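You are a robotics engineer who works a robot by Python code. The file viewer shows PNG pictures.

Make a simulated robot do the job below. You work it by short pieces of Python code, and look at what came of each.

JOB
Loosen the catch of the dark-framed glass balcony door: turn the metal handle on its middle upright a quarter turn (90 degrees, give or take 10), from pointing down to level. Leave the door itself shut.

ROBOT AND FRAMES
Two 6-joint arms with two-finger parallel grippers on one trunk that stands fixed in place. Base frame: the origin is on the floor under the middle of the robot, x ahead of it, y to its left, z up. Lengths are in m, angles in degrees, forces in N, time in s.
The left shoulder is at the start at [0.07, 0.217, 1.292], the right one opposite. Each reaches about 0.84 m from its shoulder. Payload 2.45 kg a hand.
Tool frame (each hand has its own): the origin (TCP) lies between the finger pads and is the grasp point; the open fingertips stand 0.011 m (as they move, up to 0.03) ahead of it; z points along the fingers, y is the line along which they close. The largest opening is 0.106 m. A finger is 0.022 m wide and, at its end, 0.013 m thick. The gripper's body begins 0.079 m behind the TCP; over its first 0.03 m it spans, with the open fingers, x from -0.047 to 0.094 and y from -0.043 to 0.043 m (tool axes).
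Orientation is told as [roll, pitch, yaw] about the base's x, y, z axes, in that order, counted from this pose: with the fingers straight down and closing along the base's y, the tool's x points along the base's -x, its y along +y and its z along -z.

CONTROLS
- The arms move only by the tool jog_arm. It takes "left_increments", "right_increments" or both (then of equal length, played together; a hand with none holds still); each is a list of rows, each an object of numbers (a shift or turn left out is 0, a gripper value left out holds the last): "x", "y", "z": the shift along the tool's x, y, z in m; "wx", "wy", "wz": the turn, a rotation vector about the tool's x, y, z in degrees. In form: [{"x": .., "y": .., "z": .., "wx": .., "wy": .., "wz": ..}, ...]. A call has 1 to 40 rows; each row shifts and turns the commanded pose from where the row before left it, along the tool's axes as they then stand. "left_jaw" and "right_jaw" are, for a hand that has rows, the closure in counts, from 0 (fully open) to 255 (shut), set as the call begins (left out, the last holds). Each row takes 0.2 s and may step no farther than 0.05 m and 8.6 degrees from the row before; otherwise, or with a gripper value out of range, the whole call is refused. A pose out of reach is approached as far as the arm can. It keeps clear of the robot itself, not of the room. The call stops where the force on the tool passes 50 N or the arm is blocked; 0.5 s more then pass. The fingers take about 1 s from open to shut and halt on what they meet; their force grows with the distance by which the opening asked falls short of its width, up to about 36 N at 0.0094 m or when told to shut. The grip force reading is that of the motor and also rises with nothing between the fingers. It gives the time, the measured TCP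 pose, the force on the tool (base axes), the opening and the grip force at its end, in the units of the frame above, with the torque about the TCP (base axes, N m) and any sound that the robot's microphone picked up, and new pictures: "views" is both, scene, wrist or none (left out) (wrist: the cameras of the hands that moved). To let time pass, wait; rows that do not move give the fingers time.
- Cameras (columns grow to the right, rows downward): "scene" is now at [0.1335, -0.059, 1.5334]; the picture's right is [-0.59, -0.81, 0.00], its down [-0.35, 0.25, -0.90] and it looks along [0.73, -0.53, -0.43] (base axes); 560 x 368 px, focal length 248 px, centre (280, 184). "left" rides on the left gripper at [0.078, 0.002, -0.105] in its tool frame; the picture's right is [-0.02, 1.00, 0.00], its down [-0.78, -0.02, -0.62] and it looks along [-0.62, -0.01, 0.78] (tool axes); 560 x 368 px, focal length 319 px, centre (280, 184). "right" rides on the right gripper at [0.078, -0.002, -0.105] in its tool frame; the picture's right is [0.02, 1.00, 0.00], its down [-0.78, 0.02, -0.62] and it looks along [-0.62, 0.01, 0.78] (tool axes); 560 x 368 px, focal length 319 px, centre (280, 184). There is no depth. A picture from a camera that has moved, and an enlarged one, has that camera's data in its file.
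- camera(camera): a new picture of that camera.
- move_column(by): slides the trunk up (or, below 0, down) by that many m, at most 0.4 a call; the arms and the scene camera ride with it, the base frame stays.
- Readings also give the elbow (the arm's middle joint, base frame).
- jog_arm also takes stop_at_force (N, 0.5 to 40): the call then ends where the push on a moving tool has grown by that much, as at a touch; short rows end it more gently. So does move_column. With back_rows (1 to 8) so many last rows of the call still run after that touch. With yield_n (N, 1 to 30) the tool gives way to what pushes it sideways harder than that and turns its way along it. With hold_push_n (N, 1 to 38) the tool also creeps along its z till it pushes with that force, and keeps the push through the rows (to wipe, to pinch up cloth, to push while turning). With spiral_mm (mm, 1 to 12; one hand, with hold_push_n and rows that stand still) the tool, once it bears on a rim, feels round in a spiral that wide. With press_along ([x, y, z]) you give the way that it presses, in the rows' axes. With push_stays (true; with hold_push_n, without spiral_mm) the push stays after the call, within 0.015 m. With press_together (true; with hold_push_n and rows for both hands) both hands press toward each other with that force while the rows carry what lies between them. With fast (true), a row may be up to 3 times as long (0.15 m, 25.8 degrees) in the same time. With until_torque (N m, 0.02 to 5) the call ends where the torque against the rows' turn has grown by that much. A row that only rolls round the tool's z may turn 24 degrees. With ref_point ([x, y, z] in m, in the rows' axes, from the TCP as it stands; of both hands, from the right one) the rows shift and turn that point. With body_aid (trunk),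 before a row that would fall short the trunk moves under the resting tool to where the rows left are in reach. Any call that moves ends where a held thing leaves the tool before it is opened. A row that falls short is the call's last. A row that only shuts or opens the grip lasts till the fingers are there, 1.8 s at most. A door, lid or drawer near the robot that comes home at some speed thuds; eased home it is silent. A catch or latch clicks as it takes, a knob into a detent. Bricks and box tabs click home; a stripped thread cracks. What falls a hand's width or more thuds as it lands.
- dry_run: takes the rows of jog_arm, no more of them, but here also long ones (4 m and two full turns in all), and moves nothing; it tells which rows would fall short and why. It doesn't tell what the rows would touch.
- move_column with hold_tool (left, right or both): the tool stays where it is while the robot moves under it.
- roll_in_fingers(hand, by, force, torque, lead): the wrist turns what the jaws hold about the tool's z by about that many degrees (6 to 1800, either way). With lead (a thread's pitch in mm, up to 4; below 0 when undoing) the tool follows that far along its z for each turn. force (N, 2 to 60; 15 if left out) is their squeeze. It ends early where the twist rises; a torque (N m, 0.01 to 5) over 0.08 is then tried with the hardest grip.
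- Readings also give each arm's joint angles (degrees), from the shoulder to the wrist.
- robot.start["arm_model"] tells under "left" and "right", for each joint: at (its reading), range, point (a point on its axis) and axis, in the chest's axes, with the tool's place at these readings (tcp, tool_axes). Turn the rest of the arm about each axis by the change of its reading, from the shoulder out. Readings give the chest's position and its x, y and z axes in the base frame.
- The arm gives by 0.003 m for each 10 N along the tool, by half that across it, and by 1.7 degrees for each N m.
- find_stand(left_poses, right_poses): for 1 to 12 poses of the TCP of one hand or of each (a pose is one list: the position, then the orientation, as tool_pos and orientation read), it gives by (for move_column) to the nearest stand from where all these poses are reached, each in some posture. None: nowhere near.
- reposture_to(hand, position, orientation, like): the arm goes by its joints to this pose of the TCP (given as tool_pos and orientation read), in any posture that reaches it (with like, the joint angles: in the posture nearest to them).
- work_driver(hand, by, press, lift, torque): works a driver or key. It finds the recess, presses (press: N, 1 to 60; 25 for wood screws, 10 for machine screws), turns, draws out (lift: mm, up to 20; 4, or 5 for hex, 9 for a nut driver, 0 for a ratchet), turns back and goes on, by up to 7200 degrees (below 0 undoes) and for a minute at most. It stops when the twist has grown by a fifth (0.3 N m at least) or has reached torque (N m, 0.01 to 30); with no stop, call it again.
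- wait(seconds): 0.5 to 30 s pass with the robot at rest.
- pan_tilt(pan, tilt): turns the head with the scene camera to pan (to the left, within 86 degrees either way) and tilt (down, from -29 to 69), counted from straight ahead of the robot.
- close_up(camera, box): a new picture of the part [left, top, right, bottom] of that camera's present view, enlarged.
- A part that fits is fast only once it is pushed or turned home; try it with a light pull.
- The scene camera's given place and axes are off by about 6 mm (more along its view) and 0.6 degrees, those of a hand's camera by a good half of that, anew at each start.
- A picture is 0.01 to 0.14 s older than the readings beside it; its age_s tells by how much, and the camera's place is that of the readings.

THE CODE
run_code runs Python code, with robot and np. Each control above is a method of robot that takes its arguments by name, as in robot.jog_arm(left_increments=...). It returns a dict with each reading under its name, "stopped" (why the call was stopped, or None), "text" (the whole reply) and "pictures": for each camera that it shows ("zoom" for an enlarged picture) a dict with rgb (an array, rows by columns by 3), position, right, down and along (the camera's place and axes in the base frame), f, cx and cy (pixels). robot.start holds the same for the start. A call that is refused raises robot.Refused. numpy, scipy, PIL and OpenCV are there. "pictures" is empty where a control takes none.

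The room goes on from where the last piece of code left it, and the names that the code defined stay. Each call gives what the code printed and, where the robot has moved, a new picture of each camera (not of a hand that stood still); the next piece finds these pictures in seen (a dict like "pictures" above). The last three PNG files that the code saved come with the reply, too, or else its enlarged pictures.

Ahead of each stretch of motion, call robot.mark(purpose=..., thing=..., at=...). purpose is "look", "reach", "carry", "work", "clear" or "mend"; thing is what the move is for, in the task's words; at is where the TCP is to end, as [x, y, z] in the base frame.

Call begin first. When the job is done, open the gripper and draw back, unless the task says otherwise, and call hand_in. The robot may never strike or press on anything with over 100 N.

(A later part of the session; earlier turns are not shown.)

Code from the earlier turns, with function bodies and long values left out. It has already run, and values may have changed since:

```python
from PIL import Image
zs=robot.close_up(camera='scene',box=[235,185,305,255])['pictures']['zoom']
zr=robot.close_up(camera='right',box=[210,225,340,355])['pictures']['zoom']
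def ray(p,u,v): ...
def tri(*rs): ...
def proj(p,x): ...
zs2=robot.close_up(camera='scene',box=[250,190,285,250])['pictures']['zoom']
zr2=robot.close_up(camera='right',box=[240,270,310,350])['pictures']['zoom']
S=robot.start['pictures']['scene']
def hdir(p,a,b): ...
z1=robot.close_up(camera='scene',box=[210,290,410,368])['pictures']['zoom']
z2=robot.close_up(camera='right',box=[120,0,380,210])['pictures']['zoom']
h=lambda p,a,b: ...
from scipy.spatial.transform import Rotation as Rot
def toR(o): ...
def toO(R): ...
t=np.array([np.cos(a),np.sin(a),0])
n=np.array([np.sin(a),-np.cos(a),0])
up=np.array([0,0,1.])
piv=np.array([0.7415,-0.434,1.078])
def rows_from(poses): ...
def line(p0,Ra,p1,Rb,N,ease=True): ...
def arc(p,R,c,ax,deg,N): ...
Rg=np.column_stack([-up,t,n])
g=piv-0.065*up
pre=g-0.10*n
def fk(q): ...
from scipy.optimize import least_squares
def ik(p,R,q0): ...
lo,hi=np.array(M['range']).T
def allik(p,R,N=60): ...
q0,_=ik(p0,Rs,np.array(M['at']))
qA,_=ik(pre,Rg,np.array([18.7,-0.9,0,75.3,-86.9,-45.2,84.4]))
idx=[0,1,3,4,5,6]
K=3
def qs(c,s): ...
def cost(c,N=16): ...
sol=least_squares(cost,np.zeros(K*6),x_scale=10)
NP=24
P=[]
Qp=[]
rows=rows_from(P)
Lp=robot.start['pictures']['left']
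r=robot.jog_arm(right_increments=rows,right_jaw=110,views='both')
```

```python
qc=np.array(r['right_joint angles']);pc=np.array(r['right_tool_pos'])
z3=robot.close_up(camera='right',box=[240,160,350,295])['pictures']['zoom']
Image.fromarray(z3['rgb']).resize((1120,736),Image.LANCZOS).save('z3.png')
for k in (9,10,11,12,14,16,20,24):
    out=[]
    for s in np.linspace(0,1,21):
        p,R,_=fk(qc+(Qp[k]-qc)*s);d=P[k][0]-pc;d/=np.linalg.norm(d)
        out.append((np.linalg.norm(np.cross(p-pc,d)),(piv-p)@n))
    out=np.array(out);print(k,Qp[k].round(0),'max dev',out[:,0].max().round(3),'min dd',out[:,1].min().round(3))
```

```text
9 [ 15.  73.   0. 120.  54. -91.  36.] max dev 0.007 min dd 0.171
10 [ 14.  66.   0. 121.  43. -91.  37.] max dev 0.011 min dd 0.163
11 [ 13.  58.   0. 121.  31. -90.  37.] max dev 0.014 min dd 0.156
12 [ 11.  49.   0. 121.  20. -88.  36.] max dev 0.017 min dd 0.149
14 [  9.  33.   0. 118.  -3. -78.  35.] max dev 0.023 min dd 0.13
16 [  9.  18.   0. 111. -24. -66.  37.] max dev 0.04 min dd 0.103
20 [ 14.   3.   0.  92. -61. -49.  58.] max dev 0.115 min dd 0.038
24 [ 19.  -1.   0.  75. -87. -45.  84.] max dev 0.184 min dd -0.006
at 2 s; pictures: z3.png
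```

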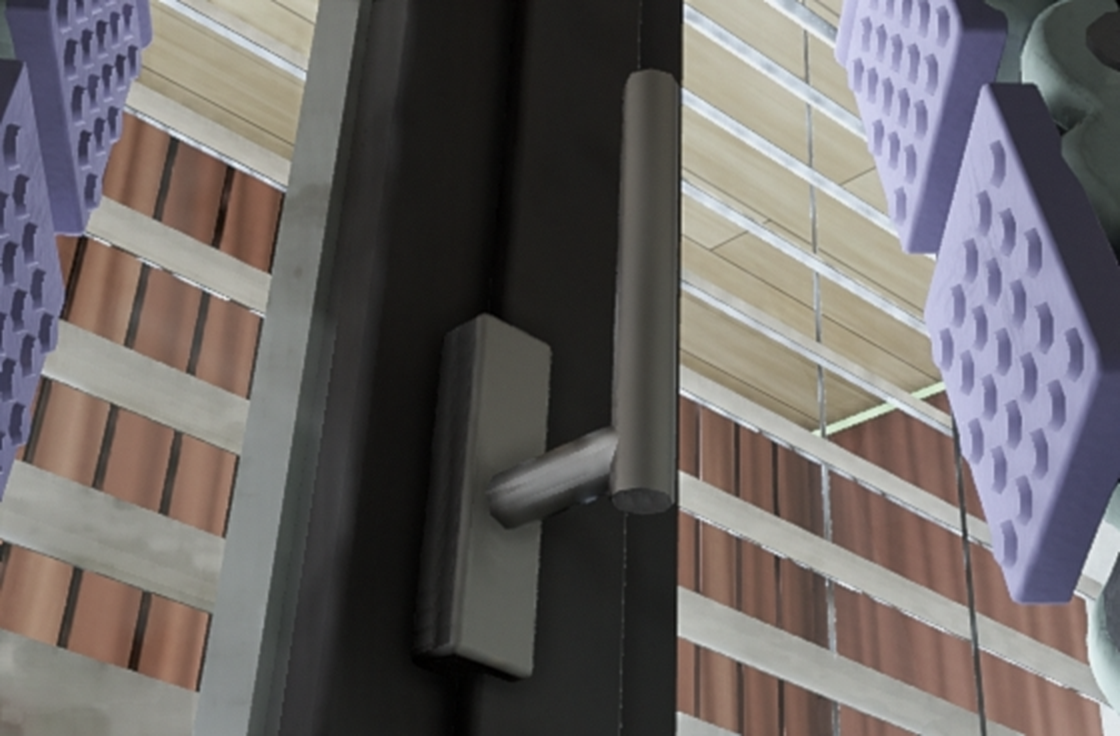

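```python
k=12
def pose(r): return np.array(r['right_tool_pos']),toR(r['right_orientation'])
robot.mark(purpose='reach',thing='metal handle of the balcony door',at=[float(v) for v in pre])
r=robot.reposture_to(hand='right',position=[float(v) for v in P[k][0]],orientation=[float(v) for v in toO(P[k][1])],like=[float(v) for v in Qp[k]])
print(r['text'])
if r['stopped'] is None and np.abs(np.array(r['right_joint angles'])-Qp[k]).max()<12:
    rows=rows_from([pose(r)]+P[k+1:])
    r=robot.jog_arm(right_increments=rows,views='both');print(r['text'])
```

```text
time: 5.0
left_tool_pos: [0.6409, 0.217, 0.9996]
left_orientation: [0.2, 0.1, 0.0]
left_force: [0.3, -0.1, -0.3]
left_ft_torque: [-0.01, -0.03, 0.0]
left_finger_gap: 0.1059
left_grip_force: 0.1
left_joint angles: [52.7, -0.1, 0.0, 57.7, -0.1, -110.3, 0.0]
left_elbow: [0.3259, 0.2151, 1.1354]
right_tool_pos: [0.5483, -0.4183, 1.1156]
right_orientation: [-11.9, -48.6, -14.1]
right_force: [-0.8, 0.2, -0.1]
right_ft_torque: [0.0, 0.01, 0.03]
right_finger_gap: 0.0596
right_grip_force: 0.0
right_joint angles: [10.6, 51.4, 0.0, 122.2, 20.7, -87.5, 37.9]
right_elbow: [0.1337, -0.4489, 1.1128]
trunk travel left (down, up): [-0.764, 0.176]
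chest position: [0.0036, -0.0017, 1.292]
chest axes: [[1.0, 0.0, -0.0033], [0.0, 1.0, 0.0009], [0.0033, -0.0009, 1.0]]
head pan, tilt: [-36.0, 25.2]
time: 8.1
left_tool_pos: [0.6414, 0.2177, 1.0003]
left_orientation: [0.2, 0.1, 0.0]
left_force: [-0.8, -0.4, -0.3]
left_ft_torque: [0.0, 0.02, -0.02]
left_finger_gap: 0.1059
left_grip_force: 0.0
left_joint angles: [52.6, -0.1, 0.0, 57.9, -0.1, -110.4, 0.0]
left_elbow: [0.3269, 0.2178, 1.1323]
right_tool_pos: [0.6708, -0.3624, 1.0132]
right_orientation: [-70.1, -89.7, 25.4]
right_force: [-0.2, -0.4, -0.4]
right_ft_torque: [0.02, -0.01, -0.02]
right_finger_gap: 0.0596
right_grip_force: 0.1
right_joint angles: [17.6, -1.0, 0.0, 77.4, -86.0, -45.1, 82.9]
right_elbow: [0.1875, -0.2105, 1.016]
right joints allow a turn about the tool's z of: [90.0, -250.0]
trunk travel left (down, up): [-0.764, 0.176]
chest position: [0.0051, 0.0007, 1.2915]
chest axes: [[1.0, 0.0, -0.0037], [0.0, 1.0, 0.0001], [0.0037, -0.0001, 1.0]]
head pan, tilt: [-36.0, 25.2]
at 8 s; pictures: scene, right
```

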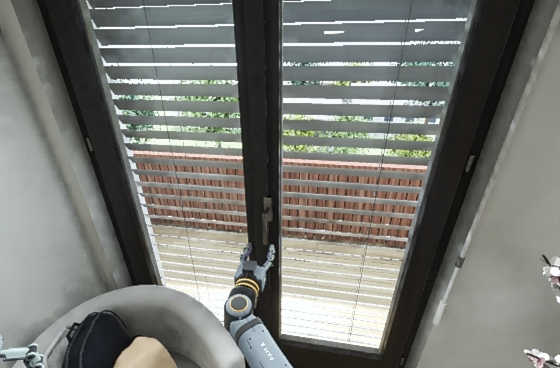

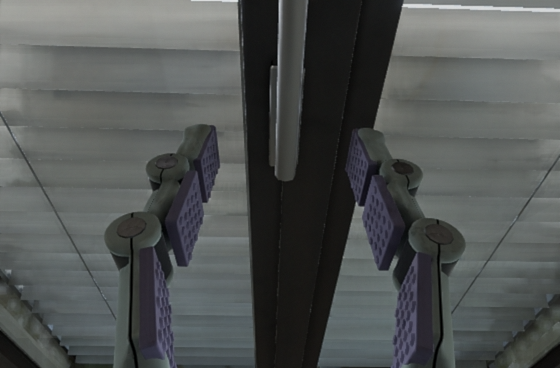

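```python
W=seen['right']
z4=robot.close_up(camera='right',box=[200,0,380,200])['pictures']['zoom']
def sv(z,name,gam=0.65): Image.fromarray((255*(z['rgb']/255.)**gam).astype(np.uint8)).resize((1120,736),Image.LANCZOS).save(name)
sv(z4,'z4.png')
for nm,x in (('top',[0.7415,-0.434,1.0947]),('g',g),('plTL',[0.7858,-0.4621,1.124]),('plBR',[0.7686,-0.48,1.0269])): print(nm,2*proj(z4,x))
```

```text
top [512.461  663.2425]
g [520.6469 303.7823]
plTL [552.9864 634.0256]
plBR [458.2559 277.3064]
at 8 s; pictures: z4.png
```

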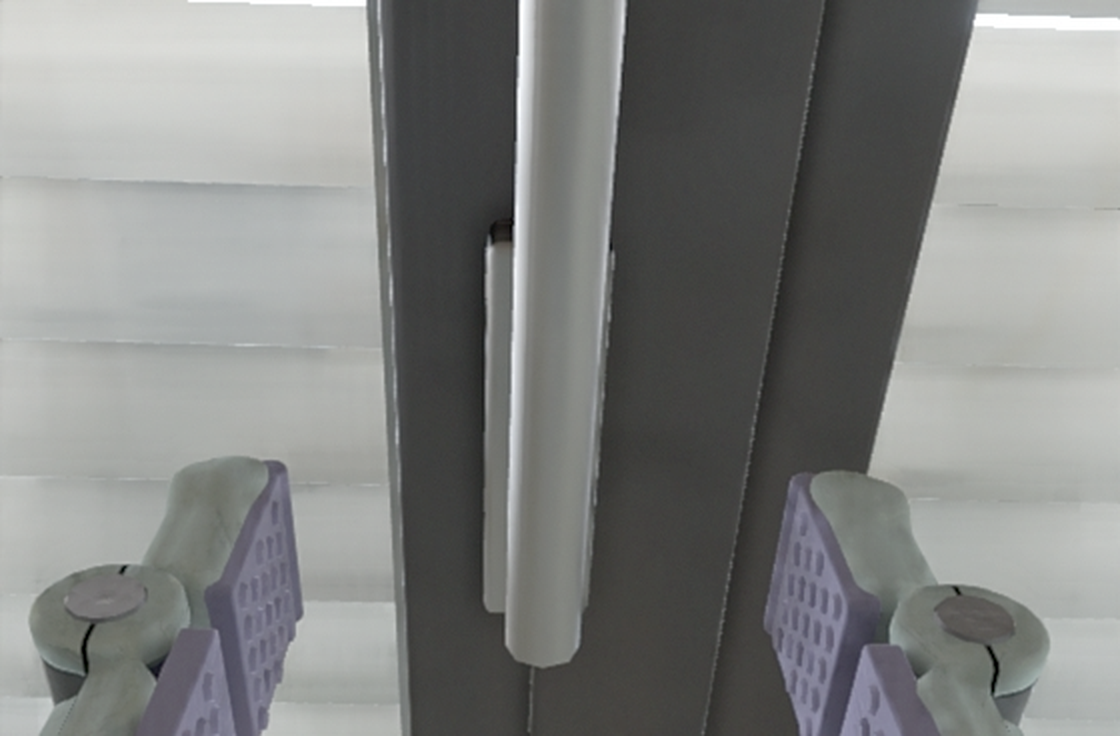

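```python
obs=[(zs2,'s',{'top':(517,278),'TL':(510,90),'TR':(605,96),'BR':(606,387),'neck':(556,232)}),
(zs,'s',{'bot':(508,620)}),(zr,'h',{'bot':(626,82)}),
(zr2,'h',{'top':(678,358),'TL':(492,680),'TR':(374,620),'BR':(408,86),'BL':(510,144),'neck':(455,385)}),
(z3,'h',{'top':(642,500),'TL':(532,674),'TR':(455,652),'BR':(484,313),'BL':(551,346),'neck':(510,500),'bot':(650,78)}),
(z4,'h',{'top':(543,644),'TR':(484,612),'TL':(589,612),'BR':(485,243),'BL':(615,248)})]
names=['top','bot','TL','TR','BR','BL','neck']
def adj(p,e):
    A=np.column_stack([p['right'],p['down'],p['along']]);B=A@Rot.from_rotvec(e[3:]).as_matrix()
    return dict(p,position=p['position']+A@e[:3],right=B[:,0],down=B[:,1],along=B[:,2])
X0=np.array([tri(*[ray(p,o[k][0]/2,o[k][1]/2) for p,c,o in obs if k in o])[0] for k in names])
def res(x):
    X=x[12:].reshape(-1,3);E={'s':x[:6],'h':x[6:12]}
    rr=list(x[:3]/.005)+list(x[3:6]/np.radians(.5))+list(x[6:9]/.003)+list(x[9:12]/np.radians(.3))
    for p,c,o in obs:
        pa=adj(p,E[c])
        for k,uv in o.items():
            Xk=X[names.index(k)];dist=np.linalg.norm(Xk-p['position'])
            rr+=list((proj(pa,Xk)-np.array(uv)/2)/p['f']*dist/0.001)
    return rr
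so=least_squares(res,np.r_[np.zeros(12),X0.ravel()],x_scale=0.001)
X=so.x[12:].reshape(-1,3);B=np.array([t,n,up])
print(so.cost,so.x[:12])
for k,x,x0 in zip(names,X,X0):print(k,x,'t,n,z rel',B@(x-piv),'raw',B@(x0-piv))
pc,Rc=pose(r);print('tcp',B@(pc-piv)); print(2*proj(z4,pc),2*proj(adj(z4,so.x[6:12]),pc))
```

```text
10.108095037026132 [-0.0021 -0.0012 -0.0004  0.0027 -0.0049 -0.0038  0.0005 -0.0027  0.003
  0.0035 -0.0028 -0.0071]
top [ 0.7501 -0.4335  1.089 ] t,n,z rel [0.0064 0.0057 0.011 ] raw [0.0044 0.004  0.0149]
bot [ 0.7502 -0.434   0.9559] t,n,z rel [ 0.0061  0.0062 -0.1221] raw [ 0.0003 -0.0013 -0.1119]
TL [ 0.7979 -0.4618  1.1174] t,n,z rel [0.02   0.0596 0.0394] raw [0.0177 0.0575 0.0433]
TR [ 0.7774 -0.4806  1.1186] t,n,z rel [-0.0078  0.0583  0.0406] raw [-0.0101  0.0563  0.0443]
BR [ 0.7779 -0.4808  1.0197] t,n,z rel [-0.0076  0.0588 -0.0583] raw [-0.0088  0.0576 -0.0552]
BL [ 0.7975 -0.4618  1.0193] t,n,z rel [ 0.0197  0.0593 -0.0587] raw [ 0.0219  0.0616 -0.0548]
neck [ 0.787  -0.4697  1.0732] t,n,z rel [ 0.0067  0.0575 -0.0048] raw [-0.0017  0.0467  0.0049]
tcp [ 0.001  -0.1006 -0.0648]
[528.7753 637.7863] [528.0729 665.6413]
at 8 s; pictures: none, as the robot has not moved
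```

```python
piv0=piv.copy()
piv=piv0+0.006*t+0.002*n-0.004*up
g=piv-0.07*up
robot.mark(purpose='reach',thing='metal handle of the balcony door',at=[float(v) for v in g])
r=robot.jog_arm(right_increments=rows_from(line(*pose(r),g,Rg,7)),views='both');print(r['text'])
print(g)
z5=robot.close_up(camera='scene',box=[225,185,305,270])['pictures']['zoom'];sv(z5,'z5.png')
```

```text
time: 10.0
left_tool_pos: [0.6416, 0.2174, 1.0003]
left_orientation: [0.2, 0.1, 0.0]
left_force: [-0.1, -0.9, -0.3]
left_ft_torque: [-0.01, 0.01, -0.02]
left_finger_gap: 0.1059
left_grip_force: 0.1
left_joint angles: [52.5, -0.1, 0.0, 58.2, -0.1, -110.5, 0.0]
left_elbow: [0.3269, 0.2178, 1.1323]
right_tool_pos: [0.7481, -0.4304, 1.0036]
right_orientation: [113.8, -89.7, -158.6]
right_force: [-0.1, 0.0, -0.1]
right_ft_torque: [-0.02, -0.03, 0.02]
right_finger_gap: 0.0596
right_grip_force: 0.1
right_joint angles: [38.1, 6.4, 0.0, 44.2, -94.3, -40.8, 102.5]
right_elbow: [0.2793, -0.25, 1.0766]
right joints allow a turn about the tool's z of: [70.0, -270.0]
trunk travel left (down, up): [-0.764, 0.176]
chest position: [0.0059, -0.0011, 1.2925]
chest axes: [[1.0, 0.0, -0.0042], [0.0, 1.0, 0.0004], [0.0042, -0.0004, 1.0]]
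head pan, tilt: [-36.0, 25.2]
[ 0.7471 -0.4312  1.004 ]
at 10 s; pictures: scene, right, z5.png
```

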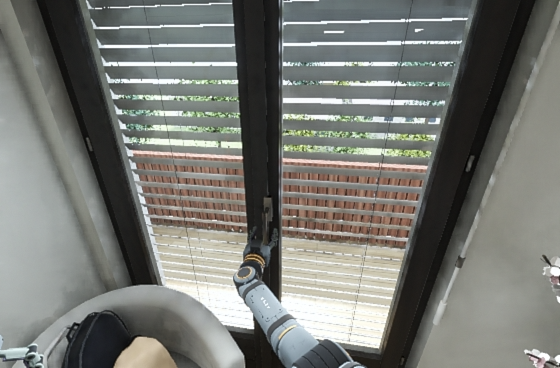

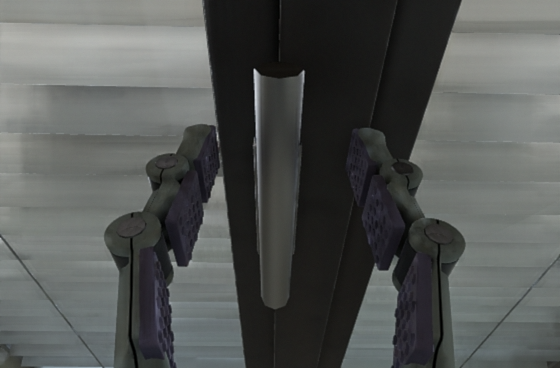

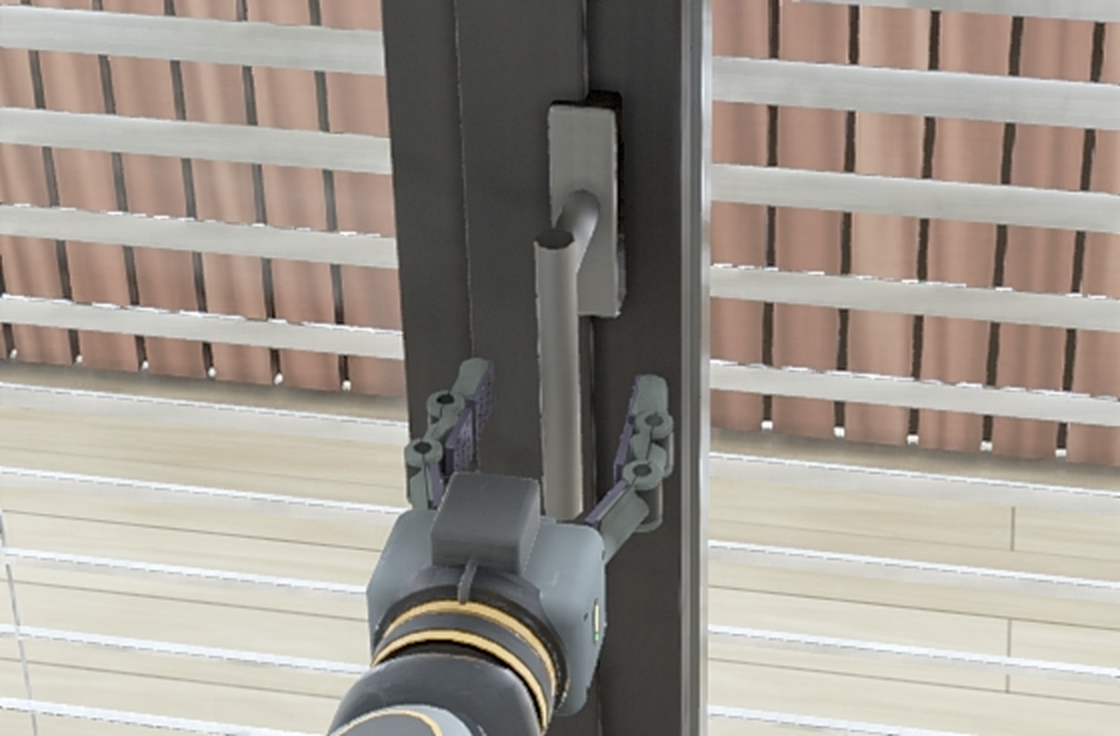

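```python
W2=seen['right']
obs.append((W2,'h',{'top':(550,600),'bot':(558,138)}))
so=least_squares(res,so.x,x_scale=0.001);X=so.x[12:].reshape(-1,3)
print(so.cost,so.x[:12])
pc,Rc=pose(r)
for k,x in zip(names,X):print(k,x,'rel tcp',B@(x-pc))
print(proj(adj(W2,so.x[6:12]),pc),proj(W2,pc))
```

```text
12.916093650462807 [-0.0024 -0.0006  0.0014  0.0034 -0.0063 -0.0067  0.001  -0.0033  0.0047
  0.0006 -0.0004 -0.0064]
top [ 0.7496 -0.4321  1.0895] rel tcp [-0.0002  0.0023  0.0859]
bot [ 0.7475 -0.4319  0.9594] rel tcp [-0.0015  0.0006 -0.0442]
TL [ 0.7982 -0.4604  1.1175] rel tcp [0.014  0.0567 0.1139]
TR [ 0.7778 -0.4792  1.1187] rel tcp [-0.0137  0.0554  0.1151]
BR [ 0.778  -0.4792  1.0203] rel tcp [-0.0136  0.0556  0.0167]
BL [ 0.7975 -0.4602  1.0199] rel tcp [0.0137 0.0561 0.0163]
neck [ 0.7866 -0.4681  1.0738] rel tcp [0.0004 0.0539 0.0702]
[279.678  182.0035] [281.9328 173.7049]
at 10 s; pictures: none, as the robot has not moved
```

```python
r=robot.jog_arm(right_increments=[{'y':-0.001}]+[{}]*4,right_jaw=255,views='wrist')
def show(r): print('\n'.join(l for l in r['text'].split('\n') if not l.startswith(('left','chest','head','trunk'))),'\nstopped:',r['stopped'],'F(t,n,z)',B@np.array(r['right_force']),'T',B@np.array(r['right_ft_torque']))
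show(r)
```

```text
time: 12.0
right_tool_pos: [0.7474, -0.432, 1.0017]
right_orientation: [93.3, -89.9, -137.9]
right_force: [-1.3, -1.5, 0.9]
right_mean force: [-1.18, -1.48, 0.34]
right_ft_torque: [0.14, 0.35, -0.07]
right_finger_gap: 0.015
right_grip_force: 35.8
right_joint angles: [37.8, 6.6, 0.0, 44.6, -93.8, -40.7, 101.9]
right_elbow: [0.2745, -0.2511, 1.0778]
right joints allow a turn about the tool's z of: [70.0, -270.0] 
stopped: None F(t,n,z) [-1.9804  0.1345  0.9   ] T [ 0.347  -0.1473 -0.07  ]
at 12 s; pictures: scene, right
```

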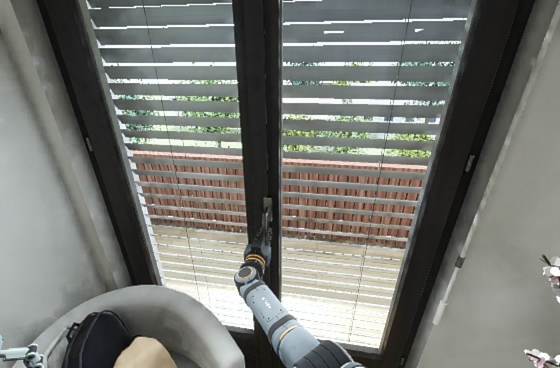

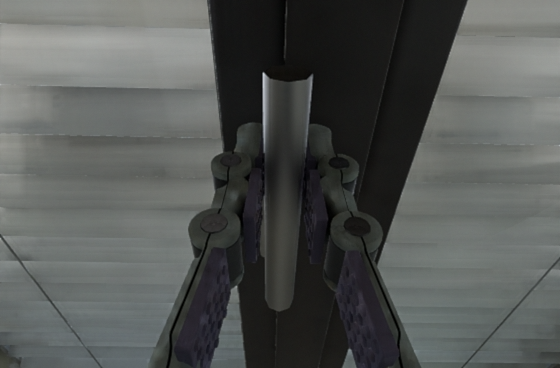

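```python
pg,Rgr=pose(r);pv=np.array([pg[0],pg[1],1.0738])
def ang(r):
    p,R=pose(r);x=R[:,0];d=p-pv
    return np.degrees(np.arctan2(-x@t,-x[2])),np.degrees(np.arctan2(-d@t,-d[2])),np.hypot(d@t,d[2]),d@n
end=arc(pg,Rgr,pv,n,-90,1)[-1][0]
robot.mark(purpose='work',thing='metal handle of the balcony door',at=[float(v) for v in end])
r=robot.jog_arm(right_increments=rows_from(arc(pg,Rgr,pv,n,-32,8)),stop_at_force=20,views='both');show(r);print(ang(r))
z6=robot.close_up(camera='scene',box=[225,185,305,270])['pictures']['zoom'];sv(z6,'z6.png')
```

```text
time: 14.3
right_tool_pos: [0.7208, -0.4587, 1.014]
right_orientation: [-89.2, -58.5, 44.5]
right_force: [2.0, 3.7, -4.2]
right_ft_torque: [0.22, 0.11, -0.07]
right_finger_gap: 0.0153
right_grip_force: 36.1
right_joint angles: [29.8, 10.5, 0.0, 58.8, -81.8, -39.3, 60.0]
right_elbow: [0.2429, -0.2717, 1.0518]
right joints allow a turn about the tool's z of: [110.0, -230.0] 
stopped: None F(t,n,z) [ 4.0347 -1.188  -4.2   ] T [ 0.2331  0.0786 -0.07  ]
(np.float64(31.498094987688212), np.float64(32.22108373346119), np.float64(0.07068582812345263), np.float64(-6.0848185843451255e-05))
at 14 s; pictures: scene, right, z6.png
```

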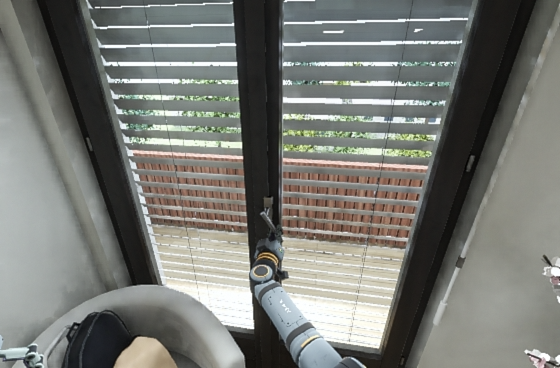

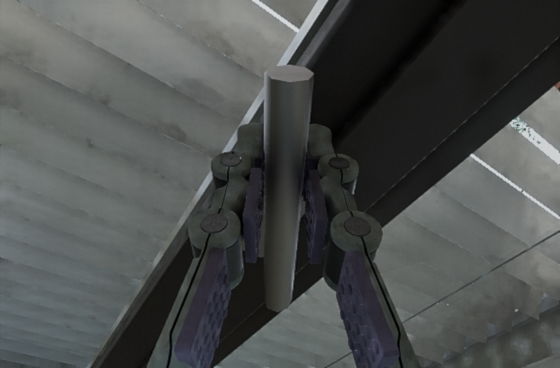

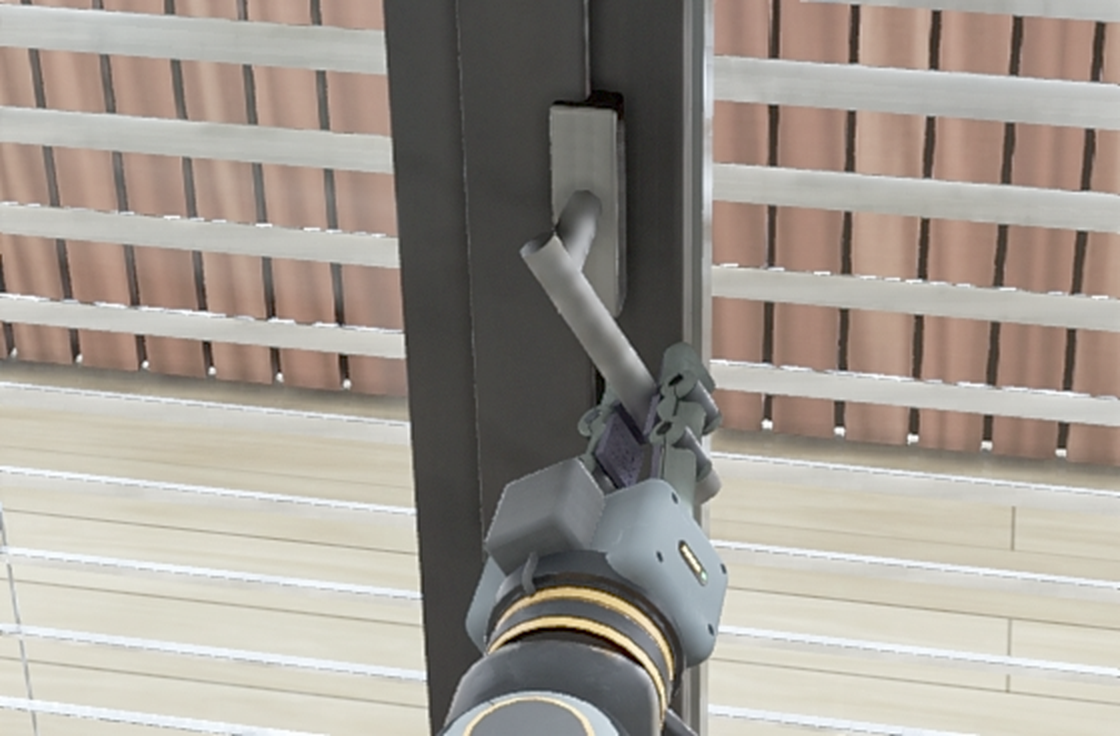

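```python
pm,Rm=arc(pg,Rgr,pv,n,-32,1)[-1]
r=robot.jog_arm(right_increments=rows_from(arc(pm,Rm,pv,n,-58,14)),stop_at_force=20,views='both');show(r);print(ang(r))
z6=robot.close_up(camera='scene',box=[225,185,305,270])['pictures']['zoom'];sv(z6,'z6.png')
```

```text
time: 17.9
right_tool_pos: [0.6954, -0.4829, 1.0733]
right_orientation: [-89.8, -0.7, 44.9]
right_force: [1.2, 3.3, -4.3]
right_ft_torque: [0.2, -0.07, -0.05]
right_finger_gap: 0.0153
right_grip_force: 35.8
right_joint angles: [24.6, 16.1, 0.0, 75.8, -62.9, -42.4, -15.5]
right_elbow: [0.217, -0.2991, 1.0448]
right joints allow a turn about the tool's z of: [180.0, -150.0] 
stopped: None F(t,n,z) [ 3.1871 -1.4738 -4.3   ] T [ 0.0913  0.1912 -0.05  ]
(np.float64(89.2999904053965), np.float64(89.60626477024935), np.float64(0.07275984740861179), np.float64(-0.0010317970127520803))
at 18 s; pictures: scene, right, z6.png
```

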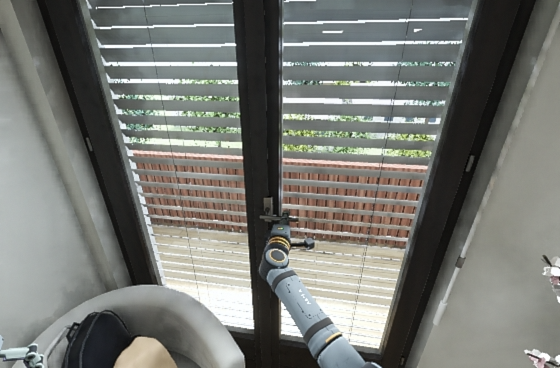

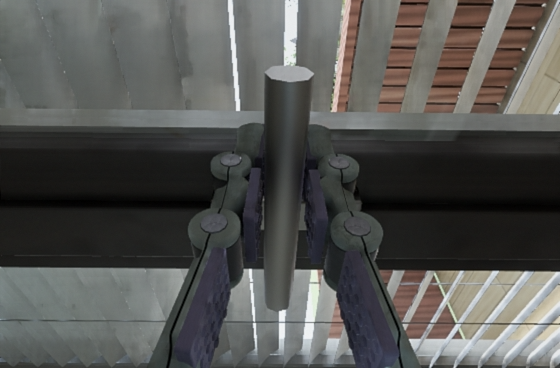

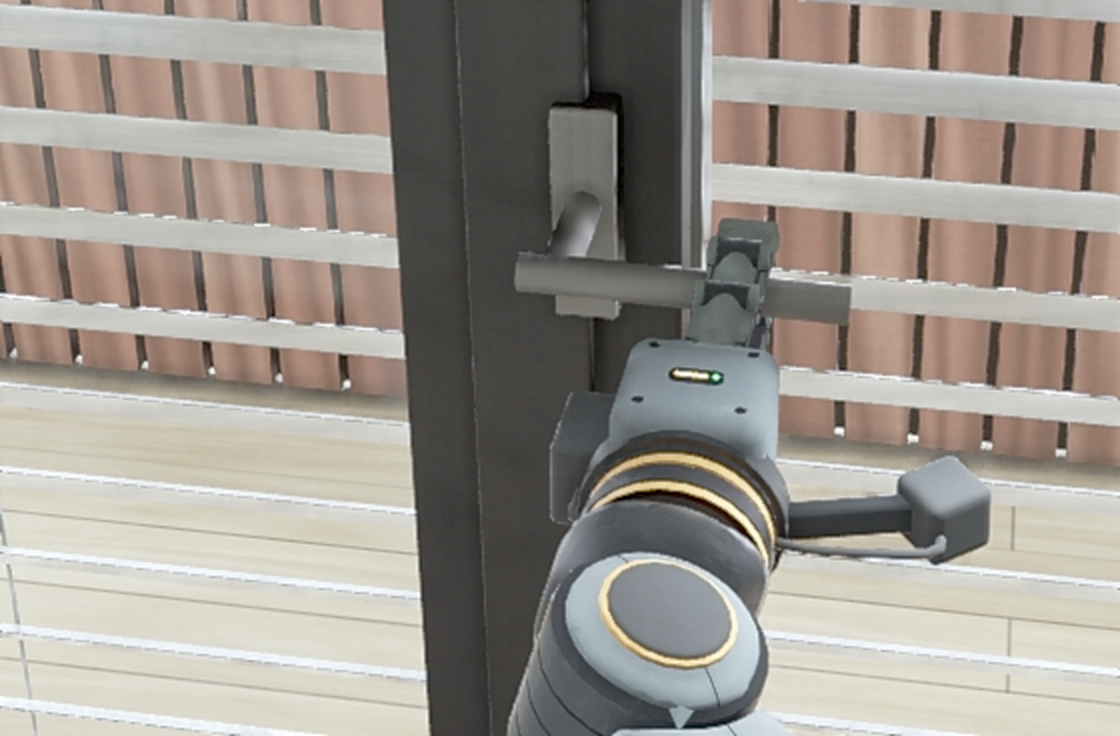

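```python
pc,Rc=pose(r);back=pc-0.13*n
rows=[{}]*4+rows_from(line(pc,Rc,back,Rc,7))
d=robot.dry_run(right_increments=rows)['text'];print(d)
if 'every row' in d:
    robot.mark(purpose='clear',thing='metal handle of the balcony door',at=[float(v) for v in back])
    r=robot.jog_arm(right_increments=rows,right_jaw=0,views='both');show(r)
    z7=robot.close_up(camera='scene',box=[225,185,305,270])['pictures']['zoom'];sv(z7,'z7.png')
```

```text
every row is in reach
time: 22.5
right_tool_pos: [0.6025, -0.392, 1.0756]
right_orientation: [-89.8, -0.2, 45.1]
right_force: [0.3, 0.2, -0.6]
right_ft_torque: [0.03, -0.02, 0.01]
right_finger_gap: 0.1053
right_grip_force: 0.1
right_joint angles: [6.1, 5.0, 0.0, 103.4, -67.0, -49.2, -25.8]
right_elbow: [0.129, -0.2436, 0.9989]
right joints allow a turn about the tool's z of: [190.0, -140.0] 
stopped: None F(t,n,z) [ 0.3533  0.0719 -0.6   ] T [0.0069 0.0354 0.01  ]
at 22 s; pictures: scene, right, z7.png
```

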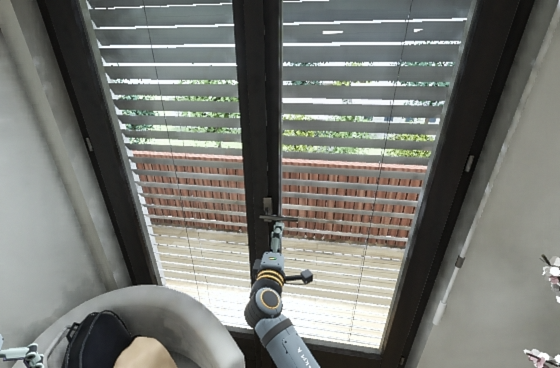

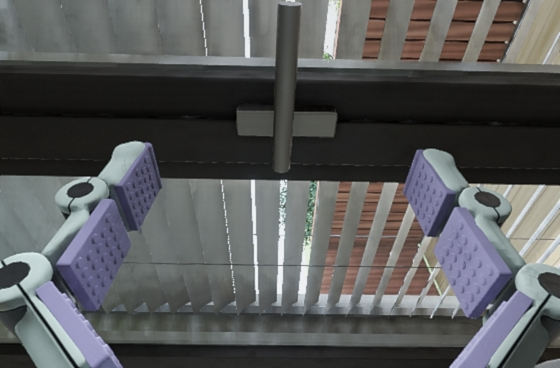

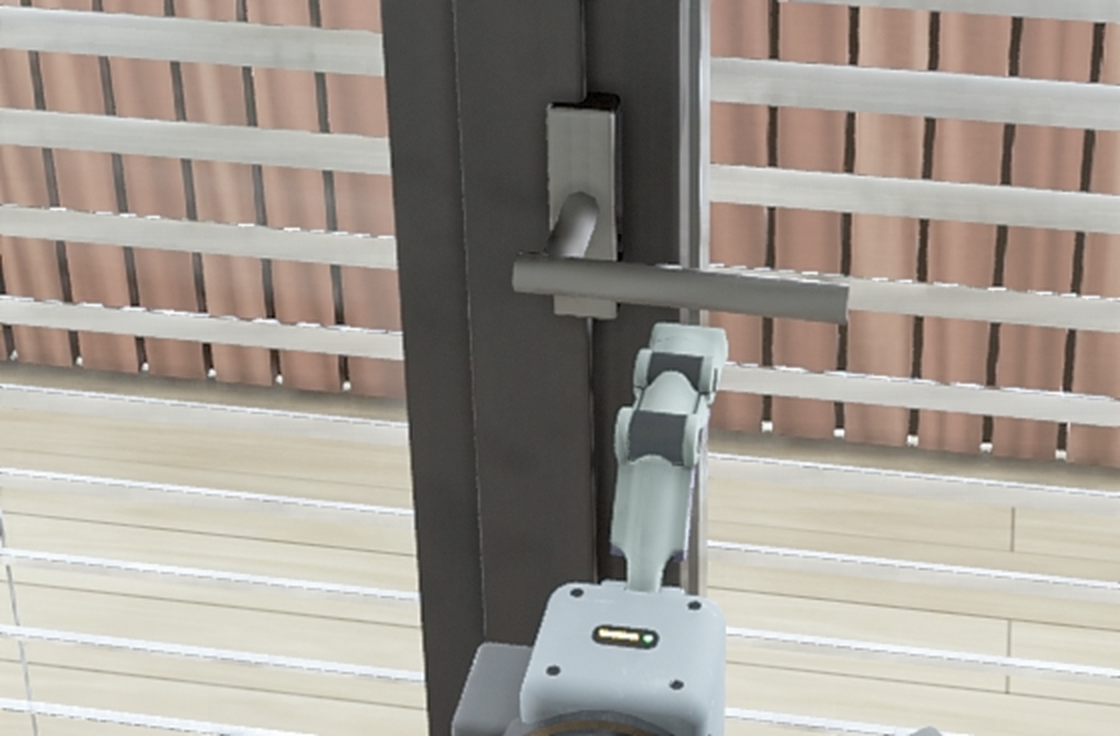

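```python
def onpl(p,u,v,x0):
    o,d=ray(p,u,v);return o+d*((x0-o)@n)/(d@n)
for p,a_,b_ in ((z7,(515/2,273/2),(847/2,304/2)),(seen['right'],(281.5,168),(289,4))):
    d=onpl(p,*b_,pv)-onpl(p,*a_,pv);print('angle from down',np.degrees(np.arctan2(-d@t,-d[2])),'len',np.linalg.norm(d))
print('plate shift',onpl(z7,548/2,108/2,X[2])-onpl(z5,550/2,106/2,X[2]))
```

```text
angle from down 89.57842740043317 len 0.1309059802150212
angle from down 89.09735789509617 len 0.13211521277708424
plate shift [ 0.0002  0.0002 -0.0008]
at 22 s; pictures: none, as the robot has not moved
```

Request:
hand_in()

```text
Handed in.
```

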